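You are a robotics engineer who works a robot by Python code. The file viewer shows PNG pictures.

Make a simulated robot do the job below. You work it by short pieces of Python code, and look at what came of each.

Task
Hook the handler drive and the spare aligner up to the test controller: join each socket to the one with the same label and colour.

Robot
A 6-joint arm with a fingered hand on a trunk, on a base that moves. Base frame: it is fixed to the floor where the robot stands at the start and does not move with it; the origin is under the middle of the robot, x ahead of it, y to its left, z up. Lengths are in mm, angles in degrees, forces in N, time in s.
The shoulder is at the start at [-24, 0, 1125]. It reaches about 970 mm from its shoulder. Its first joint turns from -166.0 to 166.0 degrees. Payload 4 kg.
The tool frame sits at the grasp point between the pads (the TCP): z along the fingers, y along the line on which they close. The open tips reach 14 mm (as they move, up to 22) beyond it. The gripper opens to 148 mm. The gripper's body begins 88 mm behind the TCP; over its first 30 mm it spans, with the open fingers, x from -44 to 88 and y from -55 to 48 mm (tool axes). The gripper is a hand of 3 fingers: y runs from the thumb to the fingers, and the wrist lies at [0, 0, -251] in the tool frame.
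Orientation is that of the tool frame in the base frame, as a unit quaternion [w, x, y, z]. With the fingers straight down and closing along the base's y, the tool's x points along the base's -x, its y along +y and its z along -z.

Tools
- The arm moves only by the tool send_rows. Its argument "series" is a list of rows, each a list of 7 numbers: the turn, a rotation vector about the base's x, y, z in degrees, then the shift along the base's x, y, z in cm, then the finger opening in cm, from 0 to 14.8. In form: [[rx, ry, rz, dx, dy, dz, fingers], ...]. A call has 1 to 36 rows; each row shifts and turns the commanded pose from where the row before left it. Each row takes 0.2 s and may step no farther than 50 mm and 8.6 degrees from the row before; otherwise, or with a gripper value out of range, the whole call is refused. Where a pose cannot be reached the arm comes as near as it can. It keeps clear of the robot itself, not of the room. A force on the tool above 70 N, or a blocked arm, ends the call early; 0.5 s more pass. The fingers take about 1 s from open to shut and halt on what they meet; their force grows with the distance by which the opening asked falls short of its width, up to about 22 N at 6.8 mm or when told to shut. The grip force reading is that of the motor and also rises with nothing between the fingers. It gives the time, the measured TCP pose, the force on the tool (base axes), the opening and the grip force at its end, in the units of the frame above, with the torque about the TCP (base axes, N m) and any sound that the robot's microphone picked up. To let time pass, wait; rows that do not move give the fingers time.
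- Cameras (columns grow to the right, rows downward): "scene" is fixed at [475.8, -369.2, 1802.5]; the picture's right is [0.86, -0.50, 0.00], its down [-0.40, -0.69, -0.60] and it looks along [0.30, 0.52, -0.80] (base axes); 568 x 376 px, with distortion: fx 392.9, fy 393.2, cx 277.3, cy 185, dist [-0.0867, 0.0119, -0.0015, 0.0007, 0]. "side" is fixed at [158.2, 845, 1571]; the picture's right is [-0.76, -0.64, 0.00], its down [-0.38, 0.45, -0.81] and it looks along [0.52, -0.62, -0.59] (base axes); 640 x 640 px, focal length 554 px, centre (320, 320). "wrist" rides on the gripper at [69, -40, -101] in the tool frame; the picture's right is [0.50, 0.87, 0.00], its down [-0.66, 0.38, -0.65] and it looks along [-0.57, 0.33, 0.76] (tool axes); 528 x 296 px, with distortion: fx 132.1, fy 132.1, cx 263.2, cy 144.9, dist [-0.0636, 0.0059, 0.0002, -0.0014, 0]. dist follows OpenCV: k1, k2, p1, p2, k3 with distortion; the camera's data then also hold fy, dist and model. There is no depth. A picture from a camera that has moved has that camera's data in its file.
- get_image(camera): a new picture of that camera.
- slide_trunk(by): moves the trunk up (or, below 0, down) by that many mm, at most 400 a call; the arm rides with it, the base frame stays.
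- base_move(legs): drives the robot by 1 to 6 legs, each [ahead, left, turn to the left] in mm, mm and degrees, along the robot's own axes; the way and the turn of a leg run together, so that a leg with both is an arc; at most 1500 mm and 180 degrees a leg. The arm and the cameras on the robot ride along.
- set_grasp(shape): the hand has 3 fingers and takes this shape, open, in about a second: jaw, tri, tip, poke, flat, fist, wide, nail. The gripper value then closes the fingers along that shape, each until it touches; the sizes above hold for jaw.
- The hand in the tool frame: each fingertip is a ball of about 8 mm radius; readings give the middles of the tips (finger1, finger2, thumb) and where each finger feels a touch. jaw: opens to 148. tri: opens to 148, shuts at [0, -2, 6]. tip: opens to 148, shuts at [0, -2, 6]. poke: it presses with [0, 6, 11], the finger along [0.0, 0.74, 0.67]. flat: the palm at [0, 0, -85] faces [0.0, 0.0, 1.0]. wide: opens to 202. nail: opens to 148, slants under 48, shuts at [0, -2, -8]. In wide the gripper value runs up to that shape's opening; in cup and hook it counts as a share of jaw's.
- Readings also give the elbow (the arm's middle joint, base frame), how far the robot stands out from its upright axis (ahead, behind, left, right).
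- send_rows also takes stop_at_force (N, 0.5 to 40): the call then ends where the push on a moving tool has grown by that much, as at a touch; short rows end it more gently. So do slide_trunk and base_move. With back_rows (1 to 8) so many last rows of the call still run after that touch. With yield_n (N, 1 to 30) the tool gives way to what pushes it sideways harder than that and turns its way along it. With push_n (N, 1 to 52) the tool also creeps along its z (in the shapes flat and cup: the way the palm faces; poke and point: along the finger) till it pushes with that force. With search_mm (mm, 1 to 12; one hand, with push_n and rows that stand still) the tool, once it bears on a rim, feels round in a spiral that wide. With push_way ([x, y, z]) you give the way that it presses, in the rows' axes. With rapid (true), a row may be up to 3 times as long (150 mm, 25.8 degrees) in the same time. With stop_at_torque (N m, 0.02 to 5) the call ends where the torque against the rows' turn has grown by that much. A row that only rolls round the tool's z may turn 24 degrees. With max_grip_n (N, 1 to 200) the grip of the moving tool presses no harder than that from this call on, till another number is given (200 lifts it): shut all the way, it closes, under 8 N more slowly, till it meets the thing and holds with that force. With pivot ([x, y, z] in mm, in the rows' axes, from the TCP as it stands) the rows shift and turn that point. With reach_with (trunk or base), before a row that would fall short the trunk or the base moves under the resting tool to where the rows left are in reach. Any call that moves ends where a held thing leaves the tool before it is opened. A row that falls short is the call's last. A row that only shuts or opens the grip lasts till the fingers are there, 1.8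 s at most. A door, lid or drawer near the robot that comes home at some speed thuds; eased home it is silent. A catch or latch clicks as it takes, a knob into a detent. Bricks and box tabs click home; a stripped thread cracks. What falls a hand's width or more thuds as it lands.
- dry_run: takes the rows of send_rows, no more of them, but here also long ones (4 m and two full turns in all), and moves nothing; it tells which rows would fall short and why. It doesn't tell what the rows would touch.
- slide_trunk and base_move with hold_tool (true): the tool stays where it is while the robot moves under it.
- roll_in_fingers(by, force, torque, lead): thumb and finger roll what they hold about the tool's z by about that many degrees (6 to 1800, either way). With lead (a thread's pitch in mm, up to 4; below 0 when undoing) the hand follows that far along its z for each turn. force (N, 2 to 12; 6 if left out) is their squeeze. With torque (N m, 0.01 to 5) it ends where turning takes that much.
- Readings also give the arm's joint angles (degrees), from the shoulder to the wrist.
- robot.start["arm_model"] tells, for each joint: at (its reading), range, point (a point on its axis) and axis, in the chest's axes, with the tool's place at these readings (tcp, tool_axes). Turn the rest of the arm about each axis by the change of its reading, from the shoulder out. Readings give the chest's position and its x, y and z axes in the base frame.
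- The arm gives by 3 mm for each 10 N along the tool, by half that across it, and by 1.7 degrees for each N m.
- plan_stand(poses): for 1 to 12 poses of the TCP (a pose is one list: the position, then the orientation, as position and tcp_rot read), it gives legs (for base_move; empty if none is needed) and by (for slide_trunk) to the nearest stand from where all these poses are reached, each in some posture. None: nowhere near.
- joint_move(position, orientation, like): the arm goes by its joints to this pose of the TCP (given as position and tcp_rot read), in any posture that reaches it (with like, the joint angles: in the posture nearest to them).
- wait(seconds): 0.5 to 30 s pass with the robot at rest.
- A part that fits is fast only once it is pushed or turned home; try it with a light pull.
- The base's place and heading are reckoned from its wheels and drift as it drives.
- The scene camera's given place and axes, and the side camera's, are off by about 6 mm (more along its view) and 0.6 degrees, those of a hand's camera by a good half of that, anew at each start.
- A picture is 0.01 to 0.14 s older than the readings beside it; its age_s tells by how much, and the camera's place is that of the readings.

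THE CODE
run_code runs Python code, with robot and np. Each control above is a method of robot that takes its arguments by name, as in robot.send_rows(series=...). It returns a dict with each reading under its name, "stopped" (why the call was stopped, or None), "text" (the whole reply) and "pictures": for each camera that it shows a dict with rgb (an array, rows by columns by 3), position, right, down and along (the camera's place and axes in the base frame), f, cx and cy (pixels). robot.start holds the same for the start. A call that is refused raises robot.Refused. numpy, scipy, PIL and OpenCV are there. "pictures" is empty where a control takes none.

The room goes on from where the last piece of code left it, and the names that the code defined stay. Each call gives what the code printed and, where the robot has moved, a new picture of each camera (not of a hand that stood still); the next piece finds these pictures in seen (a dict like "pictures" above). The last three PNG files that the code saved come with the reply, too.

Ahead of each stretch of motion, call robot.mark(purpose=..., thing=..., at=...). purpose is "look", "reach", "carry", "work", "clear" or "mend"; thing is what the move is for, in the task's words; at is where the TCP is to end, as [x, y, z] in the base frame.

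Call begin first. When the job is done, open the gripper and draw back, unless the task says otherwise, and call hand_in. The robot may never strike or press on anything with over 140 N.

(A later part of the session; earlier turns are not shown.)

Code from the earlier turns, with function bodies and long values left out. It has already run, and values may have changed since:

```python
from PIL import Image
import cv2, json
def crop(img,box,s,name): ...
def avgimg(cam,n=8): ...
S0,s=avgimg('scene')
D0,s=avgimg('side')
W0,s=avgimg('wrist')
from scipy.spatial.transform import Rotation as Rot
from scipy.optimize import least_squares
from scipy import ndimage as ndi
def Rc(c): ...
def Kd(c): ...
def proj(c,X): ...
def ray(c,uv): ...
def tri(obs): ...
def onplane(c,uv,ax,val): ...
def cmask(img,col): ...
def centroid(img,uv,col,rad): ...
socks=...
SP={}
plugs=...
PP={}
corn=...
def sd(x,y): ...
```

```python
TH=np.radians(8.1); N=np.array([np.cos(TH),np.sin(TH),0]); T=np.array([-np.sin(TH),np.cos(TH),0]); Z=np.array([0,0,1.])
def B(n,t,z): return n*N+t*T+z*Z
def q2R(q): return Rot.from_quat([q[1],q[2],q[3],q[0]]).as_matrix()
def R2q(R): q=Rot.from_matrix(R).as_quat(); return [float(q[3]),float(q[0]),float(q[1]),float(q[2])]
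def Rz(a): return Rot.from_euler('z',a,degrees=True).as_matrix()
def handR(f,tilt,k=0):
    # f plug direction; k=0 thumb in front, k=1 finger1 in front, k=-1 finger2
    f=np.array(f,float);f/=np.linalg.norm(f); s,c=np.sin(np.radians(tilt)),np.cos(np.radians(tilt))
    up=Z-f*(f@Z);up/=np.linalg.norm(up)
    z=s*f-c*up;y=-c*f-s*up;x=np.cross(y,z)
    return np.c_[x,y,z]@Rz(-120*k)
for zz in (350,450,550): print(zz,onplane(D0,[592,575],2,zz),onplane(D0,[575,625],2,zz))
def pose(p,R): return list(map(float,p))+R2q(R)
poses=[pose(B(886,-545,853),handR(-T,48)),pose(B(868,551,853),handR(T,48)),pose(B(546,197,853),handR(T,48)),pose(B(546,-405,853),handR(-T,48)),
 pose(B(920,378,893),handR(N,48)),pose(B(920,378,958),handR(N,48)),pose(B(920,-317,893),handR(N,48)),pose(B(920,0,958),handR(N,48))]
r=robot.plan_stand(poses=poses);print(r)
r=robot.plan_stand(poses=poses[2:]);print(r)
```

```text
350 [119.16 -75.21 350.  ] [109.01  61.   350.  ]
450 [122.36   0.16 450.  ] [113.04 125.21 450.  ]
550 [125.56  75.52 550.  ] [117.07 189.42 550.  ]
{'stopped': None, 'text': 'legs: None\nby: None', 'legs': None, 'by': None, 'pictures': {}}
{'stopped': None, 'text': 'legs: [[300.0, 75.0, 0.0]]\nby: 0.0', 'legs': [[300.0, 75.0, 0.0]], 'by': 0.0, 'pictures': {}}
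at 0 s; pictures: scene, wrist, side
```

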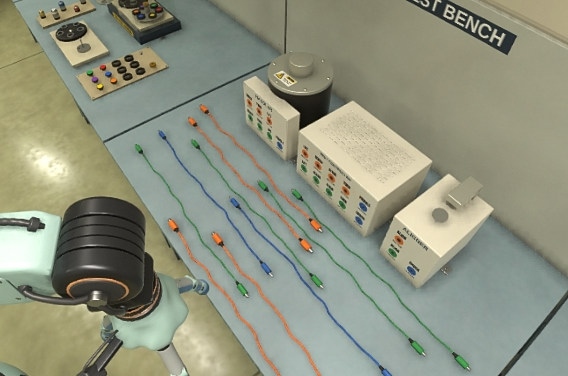

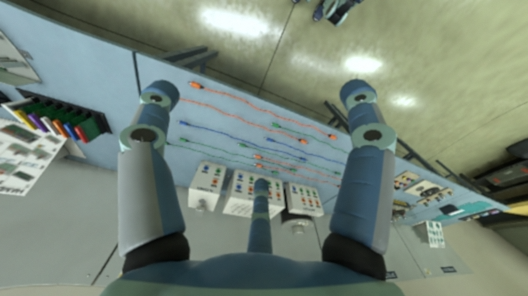

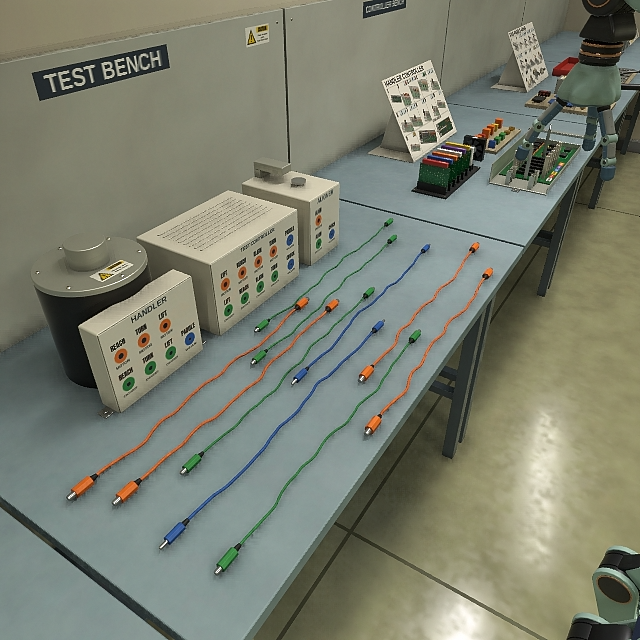

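```python
AM=robot.start['arm_model']; JI=[0,1,3,4,5,6]
q0=np.array(AM['at'])[JI]; JP=np.array(AM['point'])[JI]; JA=np.array(AM['axis'])[JI]; JR=np.array(AM['range'])[JI]
JA=JA/np.linalg.norm(JA,axis=1)[:,None]
R_t0=np.array(AM['tool_axes']).T; u,_,vt=np.linalg.svd(R_t0); R_t0=u@vt; p_t0=np.array(AM['tcp'])
def fk(q,ch,pts=False):
    R=np.eye(3);p=np.zeros(3);out=[]
    for i in range(6):
        out.append(R@JP[i]+p)
        Ri=Rot.from_rotvec(JA[i]*np.radians(q[i]-q0[i])).as_matrix()
        p=p+R@(JP[i]-Ri@JP[i]); R=R@Ri
    cp,cR=ch
    P_=cp+cR@(R@p_t0+p); R_=cR@R@R_t0
    if pts: return P_,R_,np.array([cp+cR@o for o in out])
    return P_,R_
def chest(r): return np.array(r['chest position']),np.array(r['chest axes']).T
def ik(p,R,ch,qi):
    def res(q):
        P_,R_=fk(q,ch); return np.r_[P_-p,200*Rot.from_matrix(R_@R.T).as_rotvec()]
    s=least_squares(res,qi,method='lm'); return s.x,np.linalg.norm(s.fun)
ch0=chest(robot.start); print(fk(q0,ch0,True))
def ch_at(n,t,hd=8.1):
    Rr=Rz(hd); return B(n,t,0)+Rr@(ch0[0]-[-2.2,-2.6,0]),Rr@ch0[1]
def path(pa,Ra,pb,Rb,n):
    rv=Rot.from_matrix(Rb@Ra.T).as_rotvec()
    return [(pa+(pb-pa)*s,Rot.from_rotvec(rv*s).as_matrix()@Ra) for s in np.linspace(0,1,n+1)[1:]]
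def follow(pts,ch,q):
    Q=[];E=[]
    for p,R in pts:
        q,e=ik(p,R,ch,q);Q.append(q);E.append(e)
    return np.array(Q),np.array(E)
tg={'g1R':(886,-545,853,-T),'g1L':(889,64,853,T),'o1L':(868,551,853,T),'o1R':(861,-52,853,-T),'o4L':(546,197,853,T),'o4R':(546,-405,853,-T),'g4R':(590,-77,853,-T),'g4L':(600,525,853,T),'g2R':(829,-454,853,-T),'o3L':(622,84,853,T),
'HRg':(920,378,893,N),'HRo':(920,378,958,N),'Ag':(920,-317,893,N),'Cg':(920,0,893,N),'Co':(920,0,958,N)}
for n0 in (300,340):
  ch=ch_at(n0,0); pa,Ra=fk(q0,ch)
  pm,Rm=B(850,0,1000),handR(N,48)
  Q,E=follow(path(pa,Ra,pm,Rm,12),ch,q0); qm=Q[-1]; print(n0,qm,E.max())
  for k,(n,t,z,f) in tg.items():
    Q,E=follow(path(pm,Rm,B(n,t,z),handR(f,48),10),ch,qm); print('  ',k,Q[-1].round(0),E.max().round(1))
```

```text
(array([ 427.45, -154.  , 1242.  ]), array([[-1., -0.,  0.],
       [-0.,  1.,  0.],
       [-0.,  0., -1.]]), array([[ -45.81,    0.1 ,  960.51],
       [ -23.66,    0.1 , 1126.53],
       [ 102.54,  -30.2 , 1479.74],
       [ 208.62,  -69.4 , 1509.68],
       [ 427.18, -154.  , 1492.63],
       [ 427.24, -154.  , 1422.71]]))
300 [   0.4    16.36  127.54 -181.01   19.5     0.73] 4.213445080308009e-13
   g1R [ 30.  77.  30. -50.  51. -91.] 0.0
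   g1L [  11.   58.   71. -307.   68.   46.] 0.0
   o1L [ -31.   72.   42. -305.   46.   85.] 0.0
   o1R [-13.  55.  78. -54.  66. -42.] 0.0
   o4L [  -2.   37.  145. -260.   49.  -13.] 0.0
   o4R [  38.   39.  132. -129.   43.    1.] 0.0
   g4R [-18.  37. 135. -72.  50.   1.] 0.0
   g4L [ -45.   45.  110. -241.   32.   19.] 0.0
   g2R [ 26.  58.  74. -70.  42. -60.] 0.0
   o3L [  16.   38.  130. -289.   51.    5.] 0.0
   HRg [-39.  51.  82. -93.  31. -62.] 0.0
   HRo [-40.  45.  83. -83.  32. -73.] 0.0
   Ag [  35.   47.   91. -255.   29.   52.] 0.0
   Cg [   0.   37.  113. -181.   26.    0.] 0.0
   Co [   0.   28.  114. -181.   18.    1.] 0.0
340 [   0.44   12.56  134.87 -180.96   23.02    0.63] 6.131632663133425e-13
   g1R [ 32.  68.  52. -59.  43. -79.] 0.0
   g1L [  12.   54.   82. -305.   65.   40.] 0.0
   o1L [ -33.   65.   58. -297.   40.   75.] 0.0
   o1R [-13.  51.  89. -56.  63. -36.] 0.0
   o4L [  -2.   38.  152. -253.   51.  -23.] 0.0
   o4R [  43.   39.  137. -137.   46.    7.] 0.0
   g4R [-21.  37. 142. -75.  49.   8.] 0.0
   g4L [ -49.   44.  115. -231.   33.   11.] 0.0
   g2R [ 27.  54.  84. -77.  39. -52.] 0.0
   o3L [  18.   37.  137. -287.   50.   -2.] 0.0
   HRg [-42.  48.  90. -98.  34. -53.] 0.0
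   HRo [-42.  41.  91. -89.  34. -64.] 0.0
   Ag [  37.   44.   98. -250.   32.   44.] 0.0
   Cg [   0.   34.  121. -181.   31.    0.] 0.0
   Co [   0.   25.  122. -181.   23.    1.] 0.0
at 0 s; pictures: none, as the robot has not moved
```

```python
for n0 in (300,):
  ch=ch_at(n0,0,0)
  pm,Rm=B(850,0,1000),handR(N,48,1)
  qm,e=ik(pm,Rm,ch,np.array([0,16,127,0,-20,60.])); print(n0,qm,e)
  for k,(n,t,z,f) in tg.items():
    Q,E=follow(path(pm,Rm,B(n,t,z),handR(f,48,1),10),ch,qm); print('  ',k,Q[-1].round(0),E.max().round(1))
def topview(c,z,s=1.2,box=(500,1000,-620,620)):
    n0,n1,t0,t1=box
    tt,nn=np.meshgrid(np.arange(t1,t0,-1/s),np.arange(n1,n0,-1/s))
    X=nn[...,None]*N+tt[...,None]*T+z*Z
    uv=proj(c,X.reshape(-1,3)).reshape(tt.shape+(2,)).astype(np.float32)
    im=cv2.remap(c['rgb'],uv[...,0],uv[...,1],cv2.INTER_CUBIC)
    for t in range(int(np.ceil(t0/100))*100,int(t1)+1,100):
        x=int((t1-t)*s); cv2.line(im,(x,0),(x,8),(255,255,0),1); cv2.putText(im,str(t),(x-14,20),0,.4,(255,255,0),1)
    for n in range(int(np.ceil(n0/100))*100,int(n1)+1,100):
        y=int((n1-n)*s); cv2.line(im,(0,y),(8,y),(255,255,0),1); cv2.putText(im,str(n),(10,y+4),0,.4,(255,255,0),1)
    return im
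Image.fromarray(np.vstack([topview(S0,851),topview(D0,851)])).save('a.png')
```

```text
300 [ -7.43  16.37 127.61   0.3  -19.51  58.49] 3.4060506972653546e-12
   g1R [ 23.  77.  29. 129. -51. -32.] 0.0
   g1L [   4.   58.   71. -128.  -68.  107.] 0.0
   o1L [ -39.   72.   43. -126.  -46.  145.] 0.0
   o1R [-20.  55.  79. 124. -67.  19.] 0.0
   o4L [ -9.  37. 146. -80. -48.  47.] 0.0
   o4R [ 31.  39. 132.  51. -43.  60.] 0.0
   g4R [-26.  38. 135. 106. -51.  61.] 0.0
   g4L [-53.  46. 110. -60. -32.  78.] 0.0
   g2R [ 18.  57.  73. 109. -43.  -0.] 0.0
   o3L [   9.   38.  130. -111.  -51.   65.] 0.0
   HRg [-47.  52.  83.  86. -32.  -1.] 0.0
   HRo [-48.  45.  84.  95. -32. -12.] 0.0
   Ag [ 27.  47.  90. -76. -29. 112.] 0.0
   Cg [ -7.  37. 113.   0. -26.  59.] 0.0
   Co [ -7.  28. 114.   0. -18.  58.] 0.0
at 0 s; pictures: a.png
```

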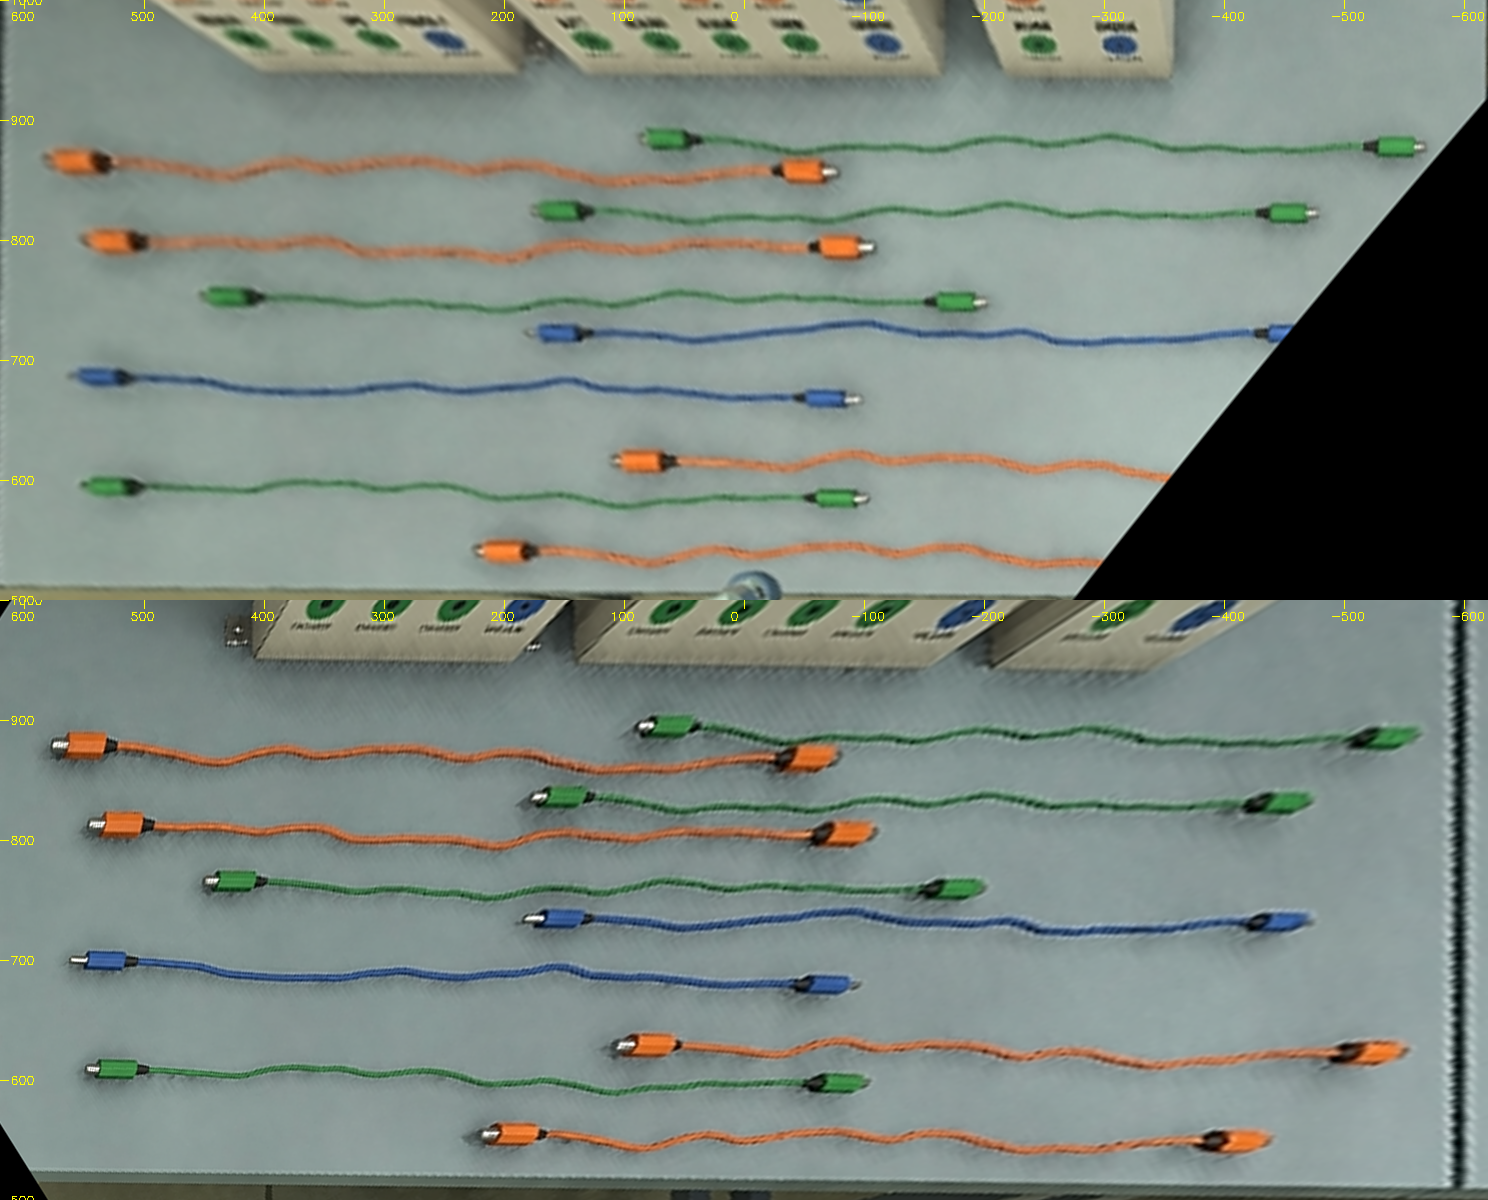

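```python
VIEWS=[]
def snap(r=None,n=6,keep=None):
    q,_=avgimg('wrist',n); rr=robot.get_image(camera='wrist')
    q['r']={k:v for k,v in rr.items() if k not in('pictures','text')}
    if keep: q['name']=keep; VIEWS.append(q)
    return q
W00=snap(); print(W00['r'])
robot.mark(purpose='reach',thing='green lead',at=[732,-110,1241])
r=robot.base_move(legs=[[305,45,0]]); print(r['text'])
W1=snap(keep='w1')
```

```text
{'stopped': None, 'taken': ''}
time: 2.5
position: [744.5, -104.9, 1240.1]
tcp_rot: [-0.001, -0.004, 1.0, 0.001]
contact_force: [0.0, -0.1, -0.1]
torque: [-0.01, -0.02, 0.0]
finger_gap: 147.7
grasp_force: 0.0
shape: jaw
fingertips: [[71.1, 40.2, 6.0], [-70.7, 41.2, 6.3], [-0.1, -82.1, 6.5]]
joint angles: [21.1, 7.1, 0.0, 79.9, 2.8, 85.8, -111.2]
elbow: [416.0, 15.6, 1479.5]
trunk travel left (down, up): [-275.0, 42.0]
robot x, y, heading: [320.3, 43.6, 0.2]
stands out: [510.0, 278.0, 345.0, 260.0]
chest position: [262.7, 45.8, 1129.6]
chest axes: [[0.9912, 0.0054, -0.1325], [-0.0055, 1.0, -0.0001], [0.1325, 0.0008, 0.9912]]
at 3 s; pictures: scene, wrist, side
```

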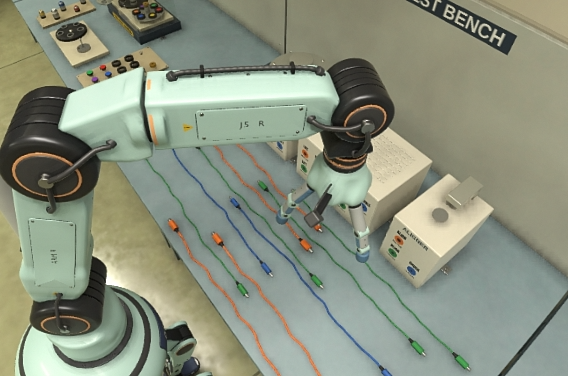

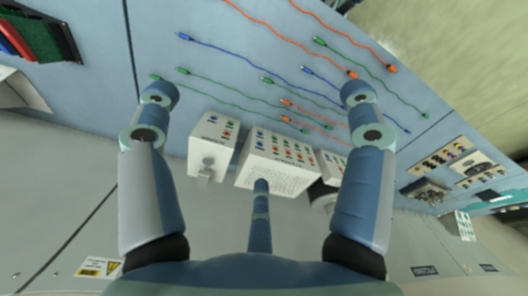

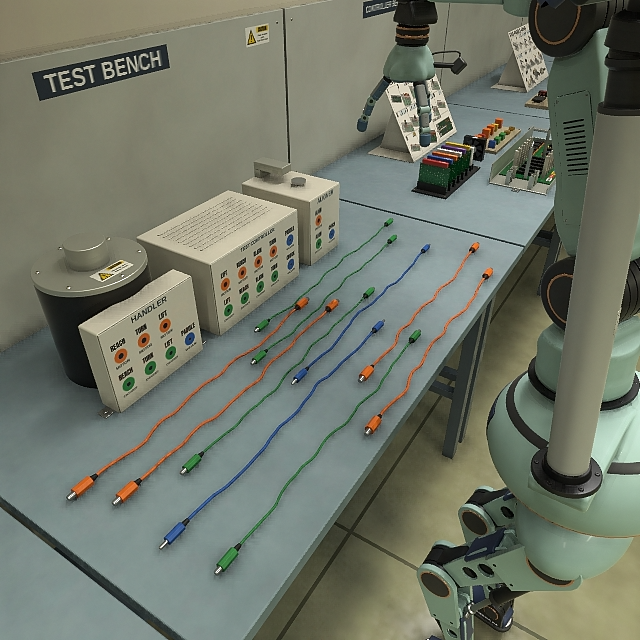

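```python
S1,_=avgimg('scene',4); D1,_=avgimg('side',4); r1=r
# nominal mount
Rt=q2R(robot.start['tcp_rot']); w=robot.start['pictures']['wrist']
print(Rt.T@(w['position']-robot.start['position']), (Rc(w)@Rt))
a_=np.radians(40.93); MR=np.array([[.5,.866025,0],[0,0,0],[-np.sin(a_)*.866025,np.sin(a_)*.5,np.cos(a_)]]); MR[1]=np.cross(MR[2],MR[0]); print(MR)
def show(c,name,pts=None,s=2.6,box=None,lines=None,save=True):
    img=c['rgb']; box=box or (0,0,img.shape[1],img.shape[0]); box=tuple(int(b) for b in box)
    im=np.array(Image.fromarray(img).crop(box).resize((int((box[2]-box[0])*s),int((box[3]-box[1])*s)),Image.BICUBIC))
    f=lambda uv:(int(round(((uv[0]+.5-box[0])*s-.5)*16)),int(round(((uv[1]+.5-box[1])*s-.5)*16)))
    if pts is not None and len(pts):
        pts=np.array(pts,float)
        if pts.shape[1]==3:
            pts=pts[(pts-c['position'])@c['along']>5]; pts=proj(c,pts)
        for uv in pts:
            if np.all(np.abs(uv)<2000): cv2.circle(im,f(uv),32,(255,0,255),-1,cv2.LINE_AA,4)
    for L in lines or []:
        L=np.array(L,float); uv=proj(c,L) if L.shape[1]==3 else L
        for a,b in zip(uv[:-1],uv[1:]):
            if np.all(np.abs(np.r_[a,b])<2000): cv2.line(im,f(a),f(b),(255,255,0),1,cv2.LINE_AA,4)
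    if save: Image.fromarray(im).save(name)
    return im
XS={k:tri([(S0,a),(D0,b)])[0] for k,(a,b) in SP.items()}
XP={k:(tri([(S0,a),(D0,b)])[0] if a is not None else onplane(D0,b,2,846)) for k,(a,b) in PP.items()}
show(W1,'a.png',list(XS.values())+list(XP.values()),s=4.5,box=(130,10,440,210))
tips=np.array(r1['position'])+np.array(r1['fingertips'])@q2R(r1['tcp_rot']).T
show(S1,'b.png',tips,s=7,box=(260,140,400,280)); show(D1,'c.png',tips,s=7,box=(340,0,480,160))
print(proj(S1,tips),proj(D1,tips),proj(W1,tips))
```

```text
[  68.9   -40.4  -100.66] [[ 0.5   0.87 -0.  ]
 [-0.66  0.38 -0.65]
 [-0.57  0.33  0.76]]
[[ 0.5   0.87  0.  ]
 [-0.65  0.38 -0.66]
 [-0.57  0.33  0.76]]
[[287.43 214.54]
 [353.21 180.71]
 [364.47 250.61]] [[424.15 139.18]
 [362.05 124.68]
 [425.14 117.43]] [[346.5   95.6 ]
 [263.62 180.93]
 [179.18  96.18]]
at 3 s; pictures: a.png, b.png, c.png
```

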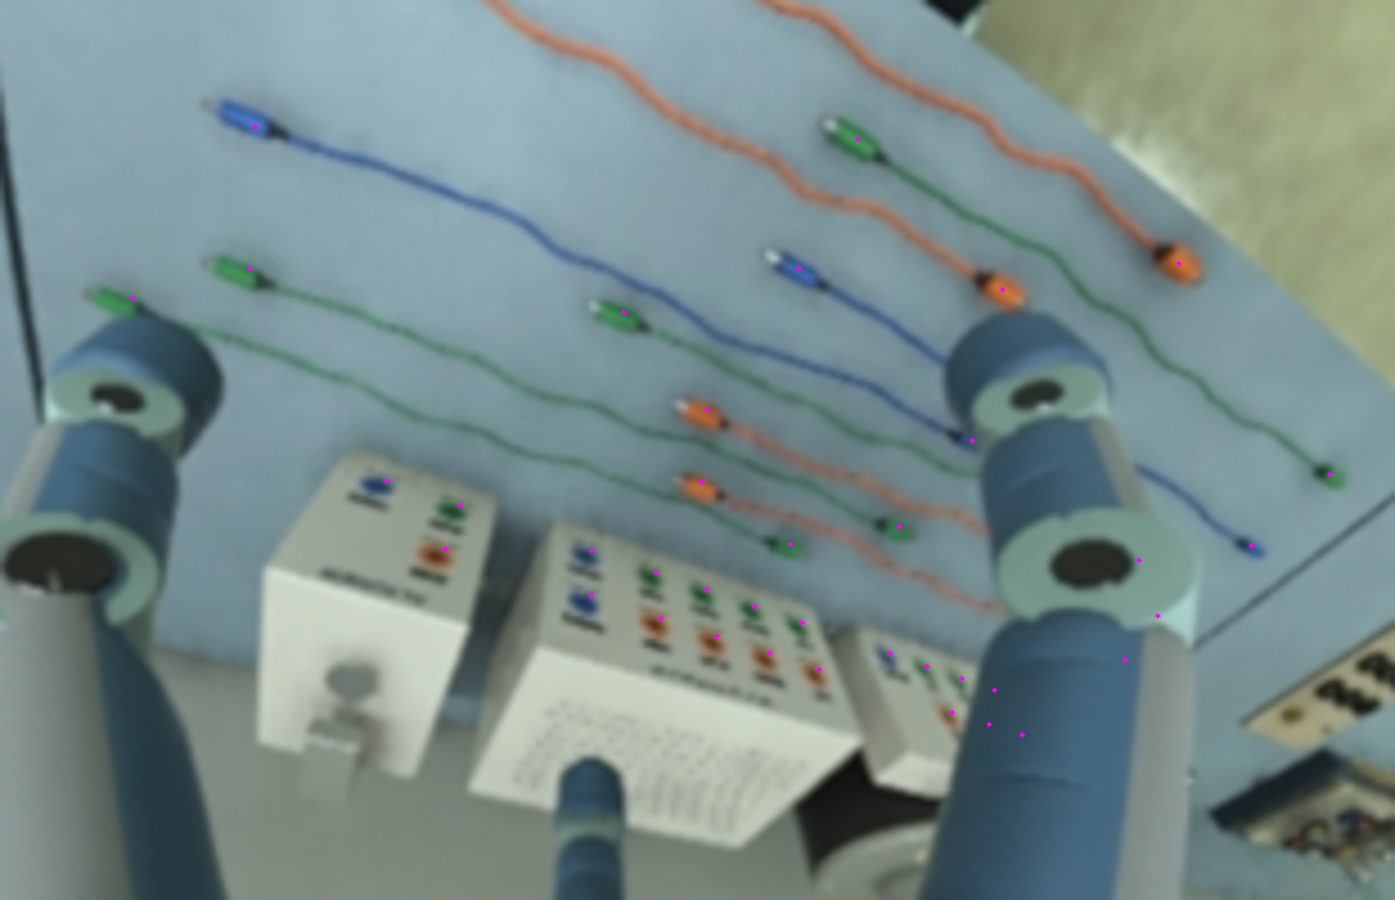

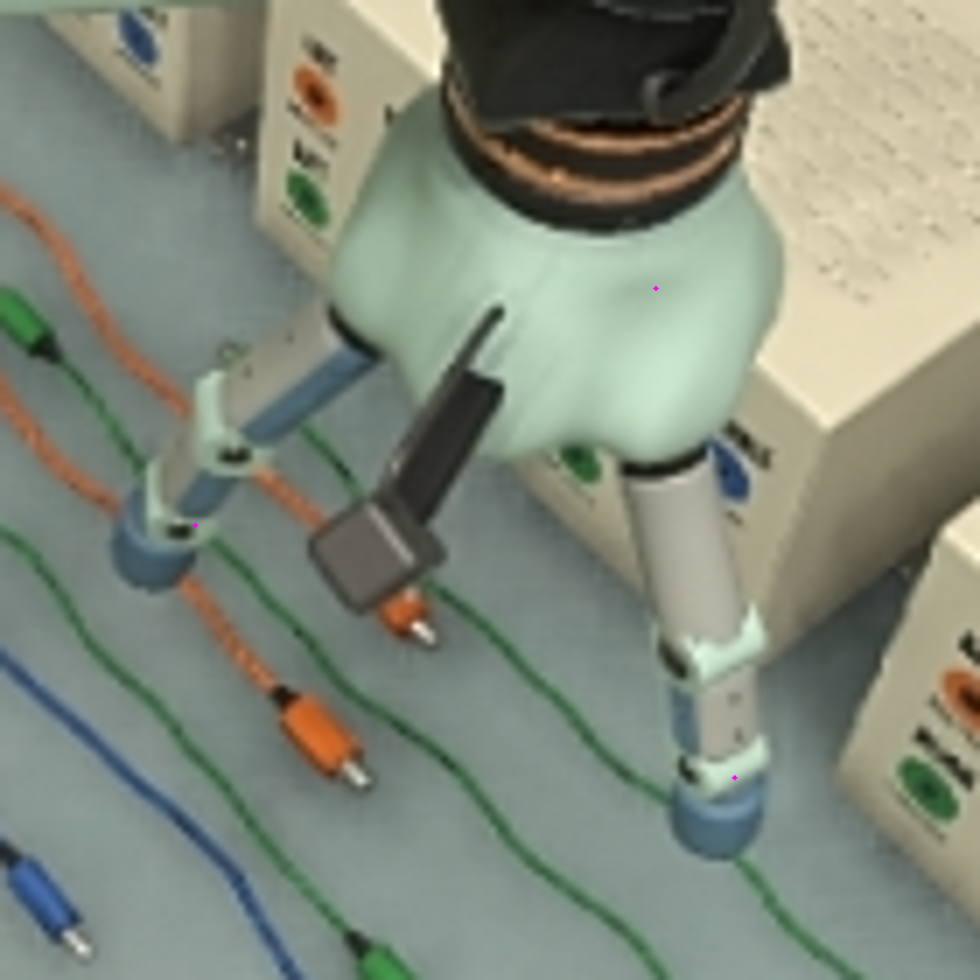

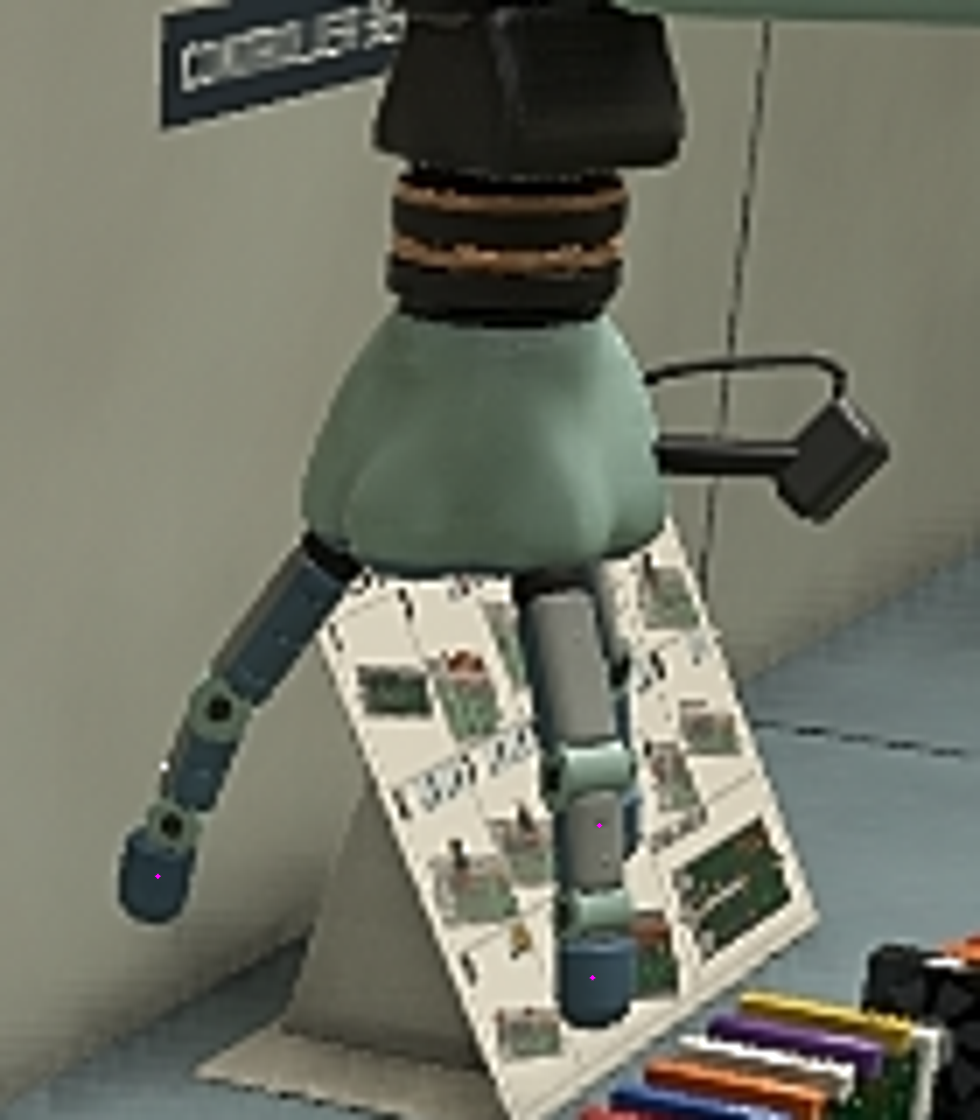

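```python
def chroma(img,col):
    f=img.astype(np.float32); R,G,Bl=f[...,0],f[...,1],f[...,2]; s=R+G+Bl+30
    if col=='o': return (R-0.5*G-0.5*Bl)/s
    if col=='g': return (G-0.6*R-0.4*Bl)/s
    if col=='b': return (Bl-0.5*R-0.5*G)/s
def chroma2(img,col):
    f=img.astype(np.float32); R,G,Bl=f[...,0],f[...,1],f[...,2]
    if col=='o': return (R-0.5*G-0.5*Bl)
    if col=='g': return (G-0.5*R-0.5*Bl)
    if col=='b': return (Bl-0.5*R-0.5*G)
def blob(img,uv,col,rad,U=8,op=0,fn=chroma,lev=.5,ret=False):
    u,v=uv; n=int(2*rad+7); x0=int(round(u-n/2)); y0=int(round(v-n/2))
    if x0<0 or y0<0 or x0+n>img.shape[1] or y0+n>img.shape[0]: return None
    ch=cv2.resize(fn(img[y0:y0+n,x0:x0+n],col),None,fx=U,fy=U,interpolation=cv2.INTER_CUBIC)
    yy,xx=np.mgrid[:n*U,:n*U]; X=x0+(xx+.5)/U-.5; Y=y0+(yy+.5)/U-.5; rr=np.hypot(X-u,Y-v)
    hi=np.percentile(ch[rr<rad*.7],85); lo=np.median(ch[rr>rad+1])
    m=ch>lo+(hi-lo)*lev; m=ndi.binary_fill_holes(m)
    if op>0: m=cv2.morphologyEx(m.astype(np.uint8),cv2.MORPH_OPEN,cv2.getStructuringElement(cv2.MORPH_ELLIPSE,(int(op*U)|1,int(op*U)|1)))>0
    l,k=ndi.label(m)
    if k==0: return None
    i=np.argmax(ndi.sum(rr<rad*.7,l,range(1,k+1)))+1; mm=l==i
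    pts=np.c_[xx[mm],yy[mm]].astype(np.int32); hull=cv2.convexHull(pts); h=np.zeros(m.shape,np.uint8); cv2.fillConvexPoly(h,hull,1); mm=h>0
    c=np.array([X[mm].mean(),Y[mm].mean()])
    return (c,mm.sum()/U/U,hi-lo) if ret else c
OBS=[]  # (camkey or view, pointname, uv, sigma)
for k,(a,b) in SP.items():
    OBS.append(('S',k,blob(S0['rgb'],a,k[-1],5.5,fn=chroma2),.25)); OBS.append(('D',k,blob(D0['rgb'],b,k[-1],8,fn=chroma2),.25))
for k,(a,b) in PP.items():
    if a is not None: OBS.append(('S',k,blob(S0['rgb'],a-.3,k[0],7,op=3,fn=chroma2),.5))
    OBS.append(('D',k,blob(D0['rgb'],b-.3,k[0],9 if k[-1]=='R' else 13,op=3.5,fn=chroma2),.6))
w1={'b1R':(243,117),'g2R':(235,272),'g1R':(117,302),'g3R':(617,315),'b2R':(795,270),'g4R':(852,140),'o2R':(702,413),'o1R':(698,488),'o3L':(1003,291),'o4L':(1181,264),
'A_CHUCK_b':(377,485),'A_ALIGN_g':(452,511),'A_ALIGN_o':(437,555),'C_CHUCK_b':(585,556),'C_PADDLE_b':(584,602),'C_TURN_g':(652,578),'C_TURN_o':(655,624),'C_ALIGN_g':(703,594),'C_ALIGN_o':(712,641),'C_REACH_g':(751,610),'C_REACH_o':(765,659),'C_LIFT_g':(798,628),'C_LIFT_o':(815,675)}
colof=lambda k:k[-1] if '_' in k else k[0]
for k,p in w1.items():
    uv=np.array(p)/4.5+[130,10]-.4
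    c=blob(W1['rgb'],uv,colof(k),3.5 if '_' in k else 5.5,op=0 if '_' in k else 2.2,fn=chroma2)
    OBS.append((0,k,c,.3 if '_' in k else .4))
show(W1,'a.png',[o[2] for o in OBS if o[0]==0],s=4.5,box=(130,10,440,210))
show(S0,'b.png',[o[2] for o in OBS if o[0]=='S'],s=4,box=(120,90,480,376))
show(D0,'c.png',[o[2] for o in OBS if o[0]=='D'],s=3,box=(60,200,510,590));
```

```text
at 3 s; pictures: a.png, b.png, c.png
```

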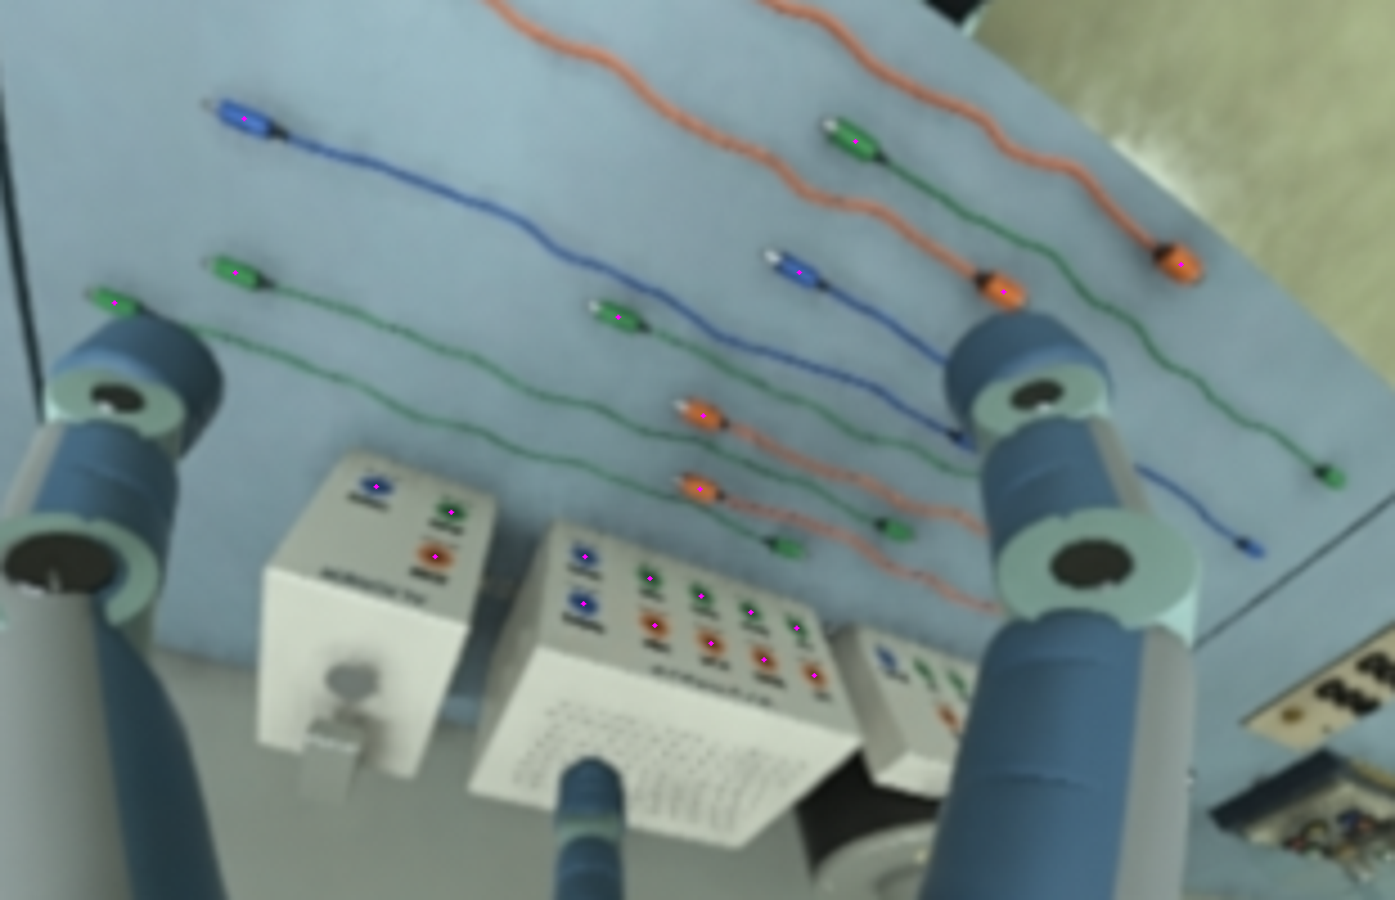

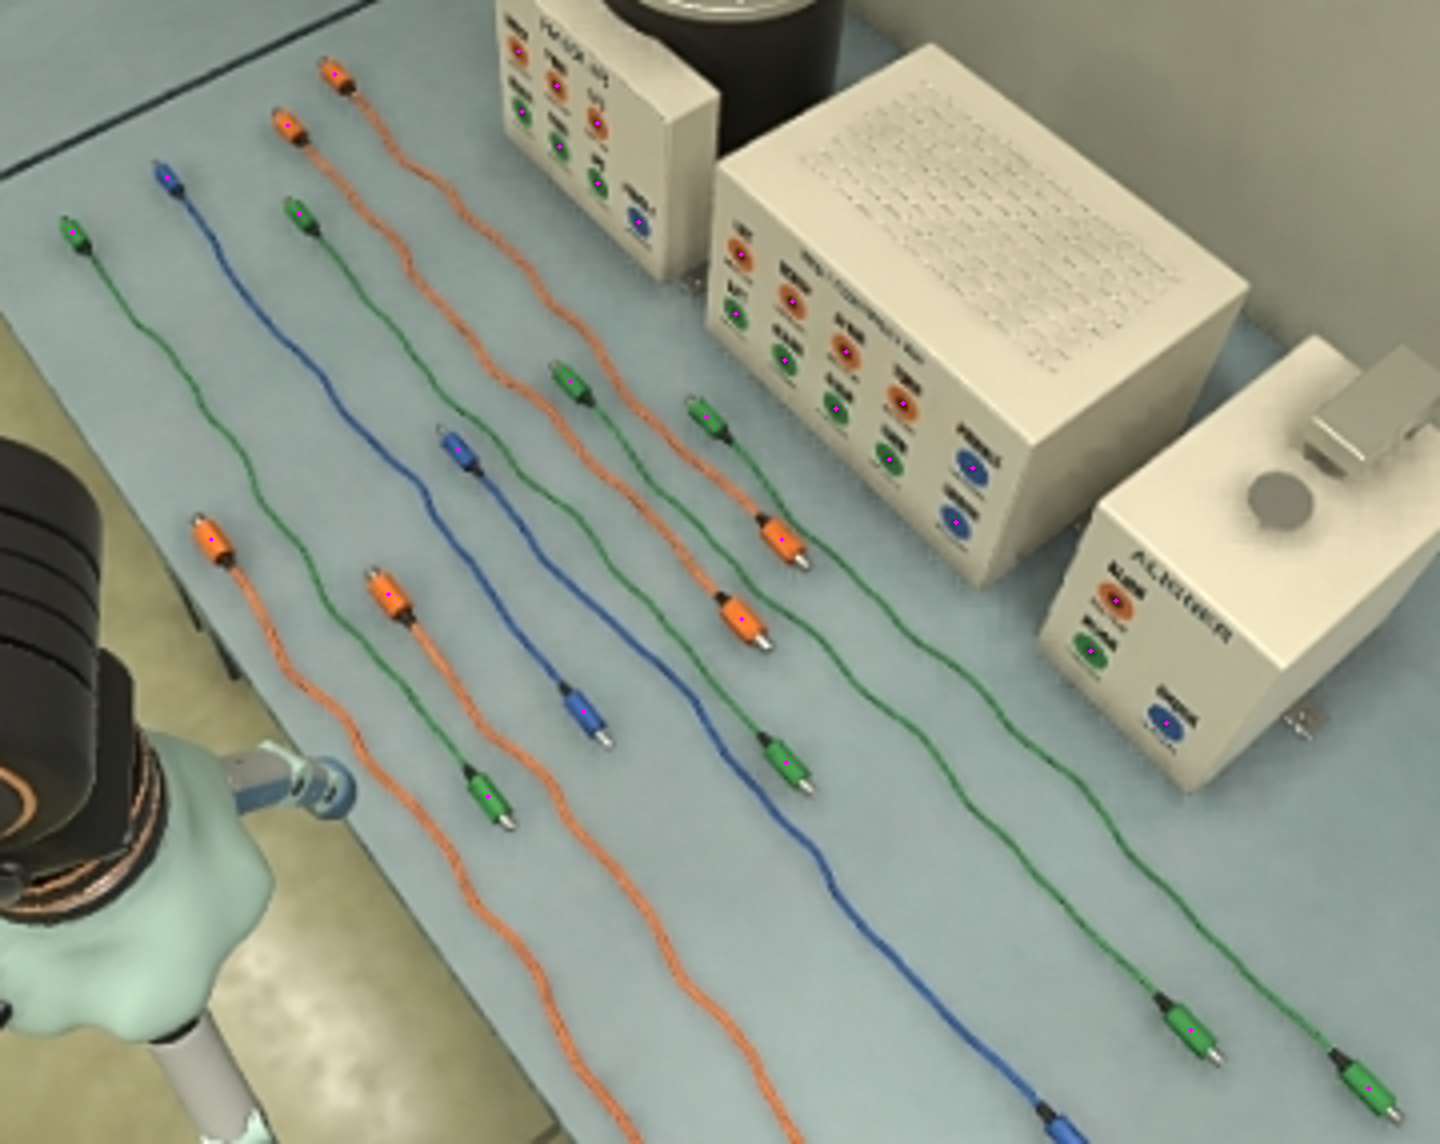

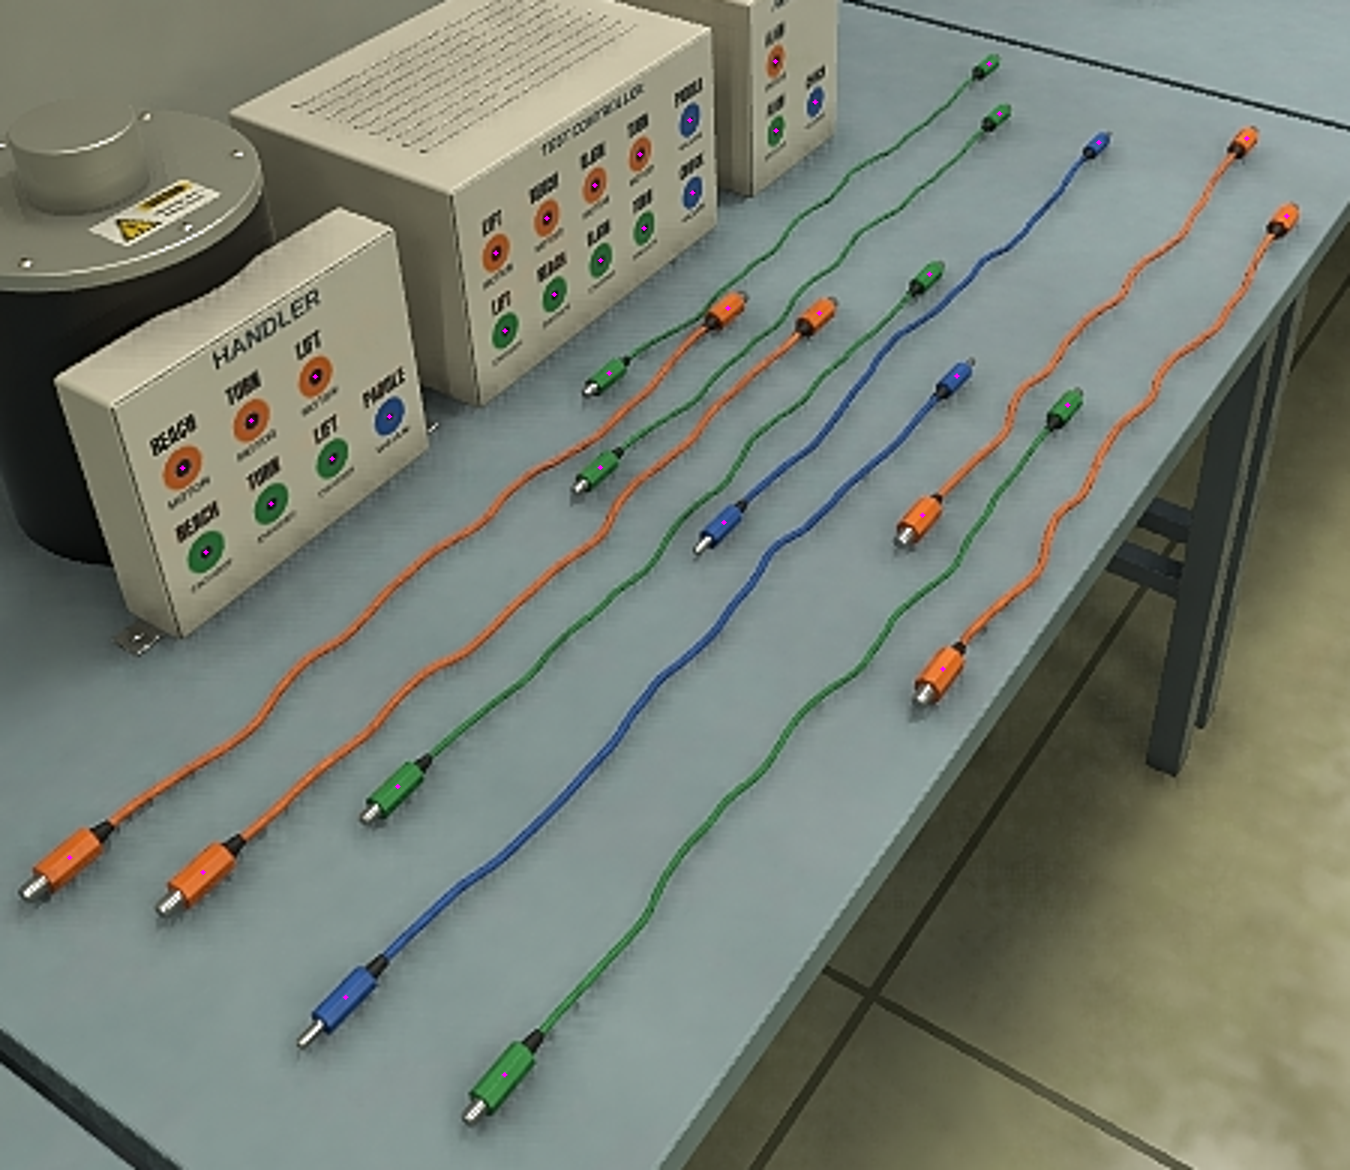

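```python
def adj(c,x):
    R=Rc(c); u,_,vt=np.linalg.svd(R); R=u@vt
    R2=Rot.from_rotvec(np.radians(x[3:6])).as_matrix().T@R
    d=dict(c); d['position']=np.array(c['position'])+R.T@x[:3]; d['right'],d['down'],d['along']=R2; return d
SK=list(socks); PK=list(plugs); RAD={'o':9,'g':7,'b':6.5}
COLS=sorted(set((k[0],round(XS[k]@T/26)) for k in SK))
def colkey(k):
    b,l,c=k.split('_'); return (b,'blue' if (b=='C' and c=='b') else l)
CK=sorted(set(colkey(k) for k in SK))
def istop(k): return k.endswith('_o') or k=='C_PADDLE_b'
FIX=[]  # (camkey, X(world), uv, sigma)
TOOLOBS=[] # (X tool, uv, sigma) in wrist
CAL={'S':np.zeros(6),'D':np.zeros(6),'W':np.zeros(6),'g':np.array([8.1,947,947,947,892,957,843.]),'t':np.array([np.mean([XS[k]@T for k in SK if colkey(k)==c]) for c in CK]),'P':np.array([XP[k][:2] for k in PK]),'V':np.zeros((0,6))}
def unpack(x):
    C={};i=0
    for k in ('S','D','W','g','t','P','V'):
        n=CAL[k].size; C[k]=x[i:i+n].reshape(CAL[k].shape); i+=n
    return C
def points(C):
    th=np.radians(C['g'][0]); n_=np.array([np.cos(th),np.sin(th),0]); t_=np.array([-np.sin(th),np.cos(th),0]); X={}
    for k in SK: X[k]=C['g'][1+'HCA'.index(k[0])]*n_+C['t'][CK.index(colkey(k))]*t_+Z*C['g'][5 if istop(k) else 4]
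    for i,k in enumerate(PK): X[k]=np.r_[C['P'][i],C['g'][6]+RAD[k[0]]]
    return X
W_tool={'position':np.array([69.3,-40,-100.7]),'right':MR[0],'down':MR[1],'along':MR[2],'f':132.1,'fy':132.1,'cx':263.2,'cy':144.9,'dist':W1['dist']}
PRI=[]
def BA(verbose=True):
    global CAL,XW,SC,DC,N,T
    CAL['V']=np.vstack([CAL['V'],np.zeros((len(VIEWS)-len(CAL['V']),6))])
    groups={}
    for o in OBS:
        if o[2] is not None: groups.setdefault(o[0],[]).append(o)
    def res(x,det=False):
        C=unpack(x);X=points(C);out=[];D={}
        cams={'S':adj(S0,C['S']),'D':adj(D0,C['D'])}
        for g,L in groups.items():
            c=cams[g] if g in cams else adj(VIEWS[g],C['W']+C['V'][g])
            e=proj(c,[X[o[1]] for o in L])-np.array([o[2] for o in L]); D[g]=e
            out.append((e/np.array([o[3] for o in L])[:,None]).ravel())
        D['fix']=[]
        for g,Xf,uv,s in FIX: e=proj(cams[g],Xf)[0]-uv; out.append(e/s); D['fix'].append(e)
        cw=adj(W_tool,C['W']); D['tool']=[]
        for Xf,uv,s in TOOLOBS: e=proj(cw,Xf)[0]-uv; out.append(e/s); D['tool'].append(e)
        out+= [C['S']/[8,8,12,.6,.6,.6],C['D']/[8,8,12,.6,.6,.6],C['W']/[2.5,2.5,3,.3,.3,.3],(C['V']/[.3,.3,.3,.06,.06,.06]).ravel(),np.diff(C['g'][1:4])/.3]
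        for f in PRI: out.append(np.atleast_1d(f(C,X)))
        return D if det else np.concatenate(out)
    x0=np.concatenate([CAL[k].ravel() for k in ('S','D','W','g','t','P','V')])
    s=least_squares(res,x0,loss='soft_l1',f_scale=2.,x_scale='jac'); CAL=unpack(s.x); XW=points(CAL); SC=adj(S0,CAL['S']); DC=adj(D0,CAL['D'])
    th=np.radians(CAL['g'][0]); N=np.array([np.cos(th),np.sin(th),0]); T=np.array([-np.sin(th),np.cos(th),0])
    sig=unpack(np.sqrt(np.diag(np.linalg.pinv(s.jac.T@s.jac))))
    if verbose:
        for k in ('S','D','W','g','t'): print(k,CAL[k],'+-',sig[k])
        D=res(s.x,True)
        print({g:round(float(np.sqrt(np.mean(np.square(e)))),2) for g,e in D.items() if len(e)}); print('fix',np.array(D['fix']).ravel(),'tool',np.array(D['tool']).ravel())
    return res(s.x,True)
sc=lambda x,y,b,s:np.array([b[0]+(x+.5)/s-.5,b[1]+(y+.5)/s-.5])
FIX+=[('S',tips[0],sc(153,552,(260,140),7),.8),('S',tips[2],sc(718,818,(260,140),7),.8),('D',tips[1],sc(154,890,(340,0),7),.6),('D',tips[0],sc(594,992,(340,0),7),.6)]
D=BA(); print(CK)
```

```text
S [ 5.91 -2.87 13.24  0.27  0.2  -0.08] +- [2.6  2.14 4.71 0.13 0.19 0.19]
D [ 1.56  0.5   8.48  0.39 -0.06  0.11] +- [4.24 3.12 7.45 0.1  0.19 0.17]
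W [ 2.5  -0.17  8.43 -0.17  0.05  0.11] +- [1.74 1.65 1.58 0.19 0.19 0.18]
g [  7.55 950.28 950.3  950.26 900.95 965.46 855.65] +- [0.22 2.11 2.09 2.1  2.45 2.03 2.64]
t [-242.12 -305.93   -0.37  109.05   54.45  -54.98 -119.62  276.86  225.02  380.09  328.48] +- [3.16 3.3  3.39 3.75 3.56 3.27 3.17 4.49 4.28 5.02 4.75]
{'S': 0.08, 'D': 0.08, 0: 0.06, 'fix': 0.64}
fix [ 1.24  0.26 -1.03 -0.67  0.18  0.32 -0.19  0.03] tool []
[('A', 'ALIGN'), ('A', 'CHUCK'), ('C', 'ALIGN'), ('C', 'LIFT'), ('C', 'REACH'), ('C', 'TURN'), ('C', 'blue'), ('H', 'LIFT'), ('H', 'PADDLE'), ('H', 'REACH'), ('H', 'TURN')]
at 3 s; pictures: none, as the robot has not moved
```

```python
def ntz(X): X=np.array(X,float); return np.stack([X@N,X@T,X[...,2]],-1)
for k in PK: print(k,ntz(XW[k]))
ch=chest(r1); qn=np.array(r1['joint angles'])[JI]
def yawv(f,a): return Rz(a)@f
f1=yawv(-T,10)  # nose toward the panel, wrist away from it
print(f1@N)
Rg=handR(f1,46,1); pg=XW['g1R']+Z*110-f1*20
qg,e=ik(pg,Rg,ch,np.array([23,60,45,129,-60,-32.])); print(qg,e)
for s in np.linspace(0,1,9):
    P_,R_,J=fk(qn+(qg-qn)*s,ch,True); print(ntz(P_),ntz(J[4]))
print(ik(XW['g1R'],Rg,ch,qg))
```

```text
o1L [868.31 552.59 864.65]
o1R [865.78 -43.22 864.65]
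o2L [803.65 522.23 864.65]
o2R [803.9  -73.8  864.65]
g1L [892.19  69.68 862.65]
g1R [ 890.77 -527.77  862.65]
g2L [832.7  157.03 862.65]
g2R [ 835.83 -439.73  862.65]
g3L [759.78 427.87 862.65]
g3R [ 761.03 -168.66  862.65]
b1L [732.67 157.72 862.15]
b1R [ 737.66 -439.08  862.15]
b2L [693.57 533.82 862.15]
b2R [681.04 -61.41 862.15]
o3L [627.77  86.42 864.65]
o3R [ 628.29 -510.93  864.65]
g4L [603.96 524.13 862.65]
g4R [599.29 -71.68 862.65]
o4L [553.19 197.87 864.65]
o4R [ 554.36 -399.78  864.65]
0.17364817766693041
[ 24.13  51.1   62.85 126.88 -38.95 -33.51] 3.3672073419053536e-13
[ 724.55 -202.22 1241.35] [ 724.01 -202.2  1491.99]
[ 829.7  -193.45 1221.48] [ 751.29 -222.14 1457.8 ]
[ 923.17 -203.92 1221.22] [ 775.89 -241.35 1420.54]
[ 995.22 -241.99 1227.3 ] [ 797.58 -259.62 1380.44]
[1037.48 -305.73 1223.73] [ 816.15 -276.78 1337.73]
[1044.89 -382.97 1197.37] [ 831.42 -292.63 1292.71]
[1017.47 -454.8  1142.63] [ 843.23 -306.99 1245.66]
[ 961.16 -501.33 1063.53] [ 851.46 -319.69 1196.91]
[ 887.3  -508.07  972.65] [ 856.01 -330.55 1146.78]
(array([ 24.91,  64.17,  55.34, 120.93, -35.27, -26.49]), np.float64(2.5528273441055984e-13))
at 3 s; pictures: none, as the robot has not moved
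```

```python
fv=yawv(N,-40); Rv=handR(fv,40,1); pv=B(810,-360,1030)
qv,e=ik(pv,Rv,ch,np.array([23,30,90,30,-20,30.])); print(qv,e)
for s in np.linspace(0,1,9):
    P_,R_,J=fk(qn+(qv-qn)*s,ch,True); print(ntz(P_),ntz(J[4]))
Q,E=follow(path(pv,Rv,pg,Rg,8),ch,qv); print(Q)
```

```text
[ 27.7   20.01 108.9   -8.34   4.59  74.63] 2.35996737590455e-13
[ 724.55 -202.22 1241.35] [ 724.01 -202.2  1491.99]
[ 744.91 -230.17 1207.22] [ 728.69 -213.83 1456.8 ]
[ 761.99 -256.9  1175.01] [ 730.47 -224.28 1421.51]
[ 776.06 -281.76 1144.9 ] [ 729.45 -233.42 1386.38]
[ 787.39 -304.13 1117.05] [ 725.72 -241.15 1351.68]
[ 796.25 -323.49 1091.55] [ 719.42 -247.38 1317.66]
[ 802.86 -339.45 1068.48] [ 710.69 -252.05 1284.55]
[ 807.4  -351.68 1047.94] [ 699.69 -255.08 1252.6 ]
[ 810. -360. 1030.] [ 686.62 -256.44 1222.03]
[[ 26.97  23.02 105.42 -44.19   6.71 114.45]
 [ 26.32  26.21 101.47 -56.91  10.32 131.06]
 [ 25.74  29.58  96.99 -60.75  14.4  138.66]
 [ 25.24  33.17  91.92 -61.2   18.72 142.71]
 [ 24.83  37.03  86.16 -60.09  23.26 145.02]
 [ 24.51  41.21  79.58 -58.17  28.08 146.27]
 [ 24.27  45.83  71.93 -55.79  33.26 146.74]
 [ 24.13  51.1   62.8  -53.08  38.97 146.46]]
at 3 s; pictures: none, as the robot has not moved
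```

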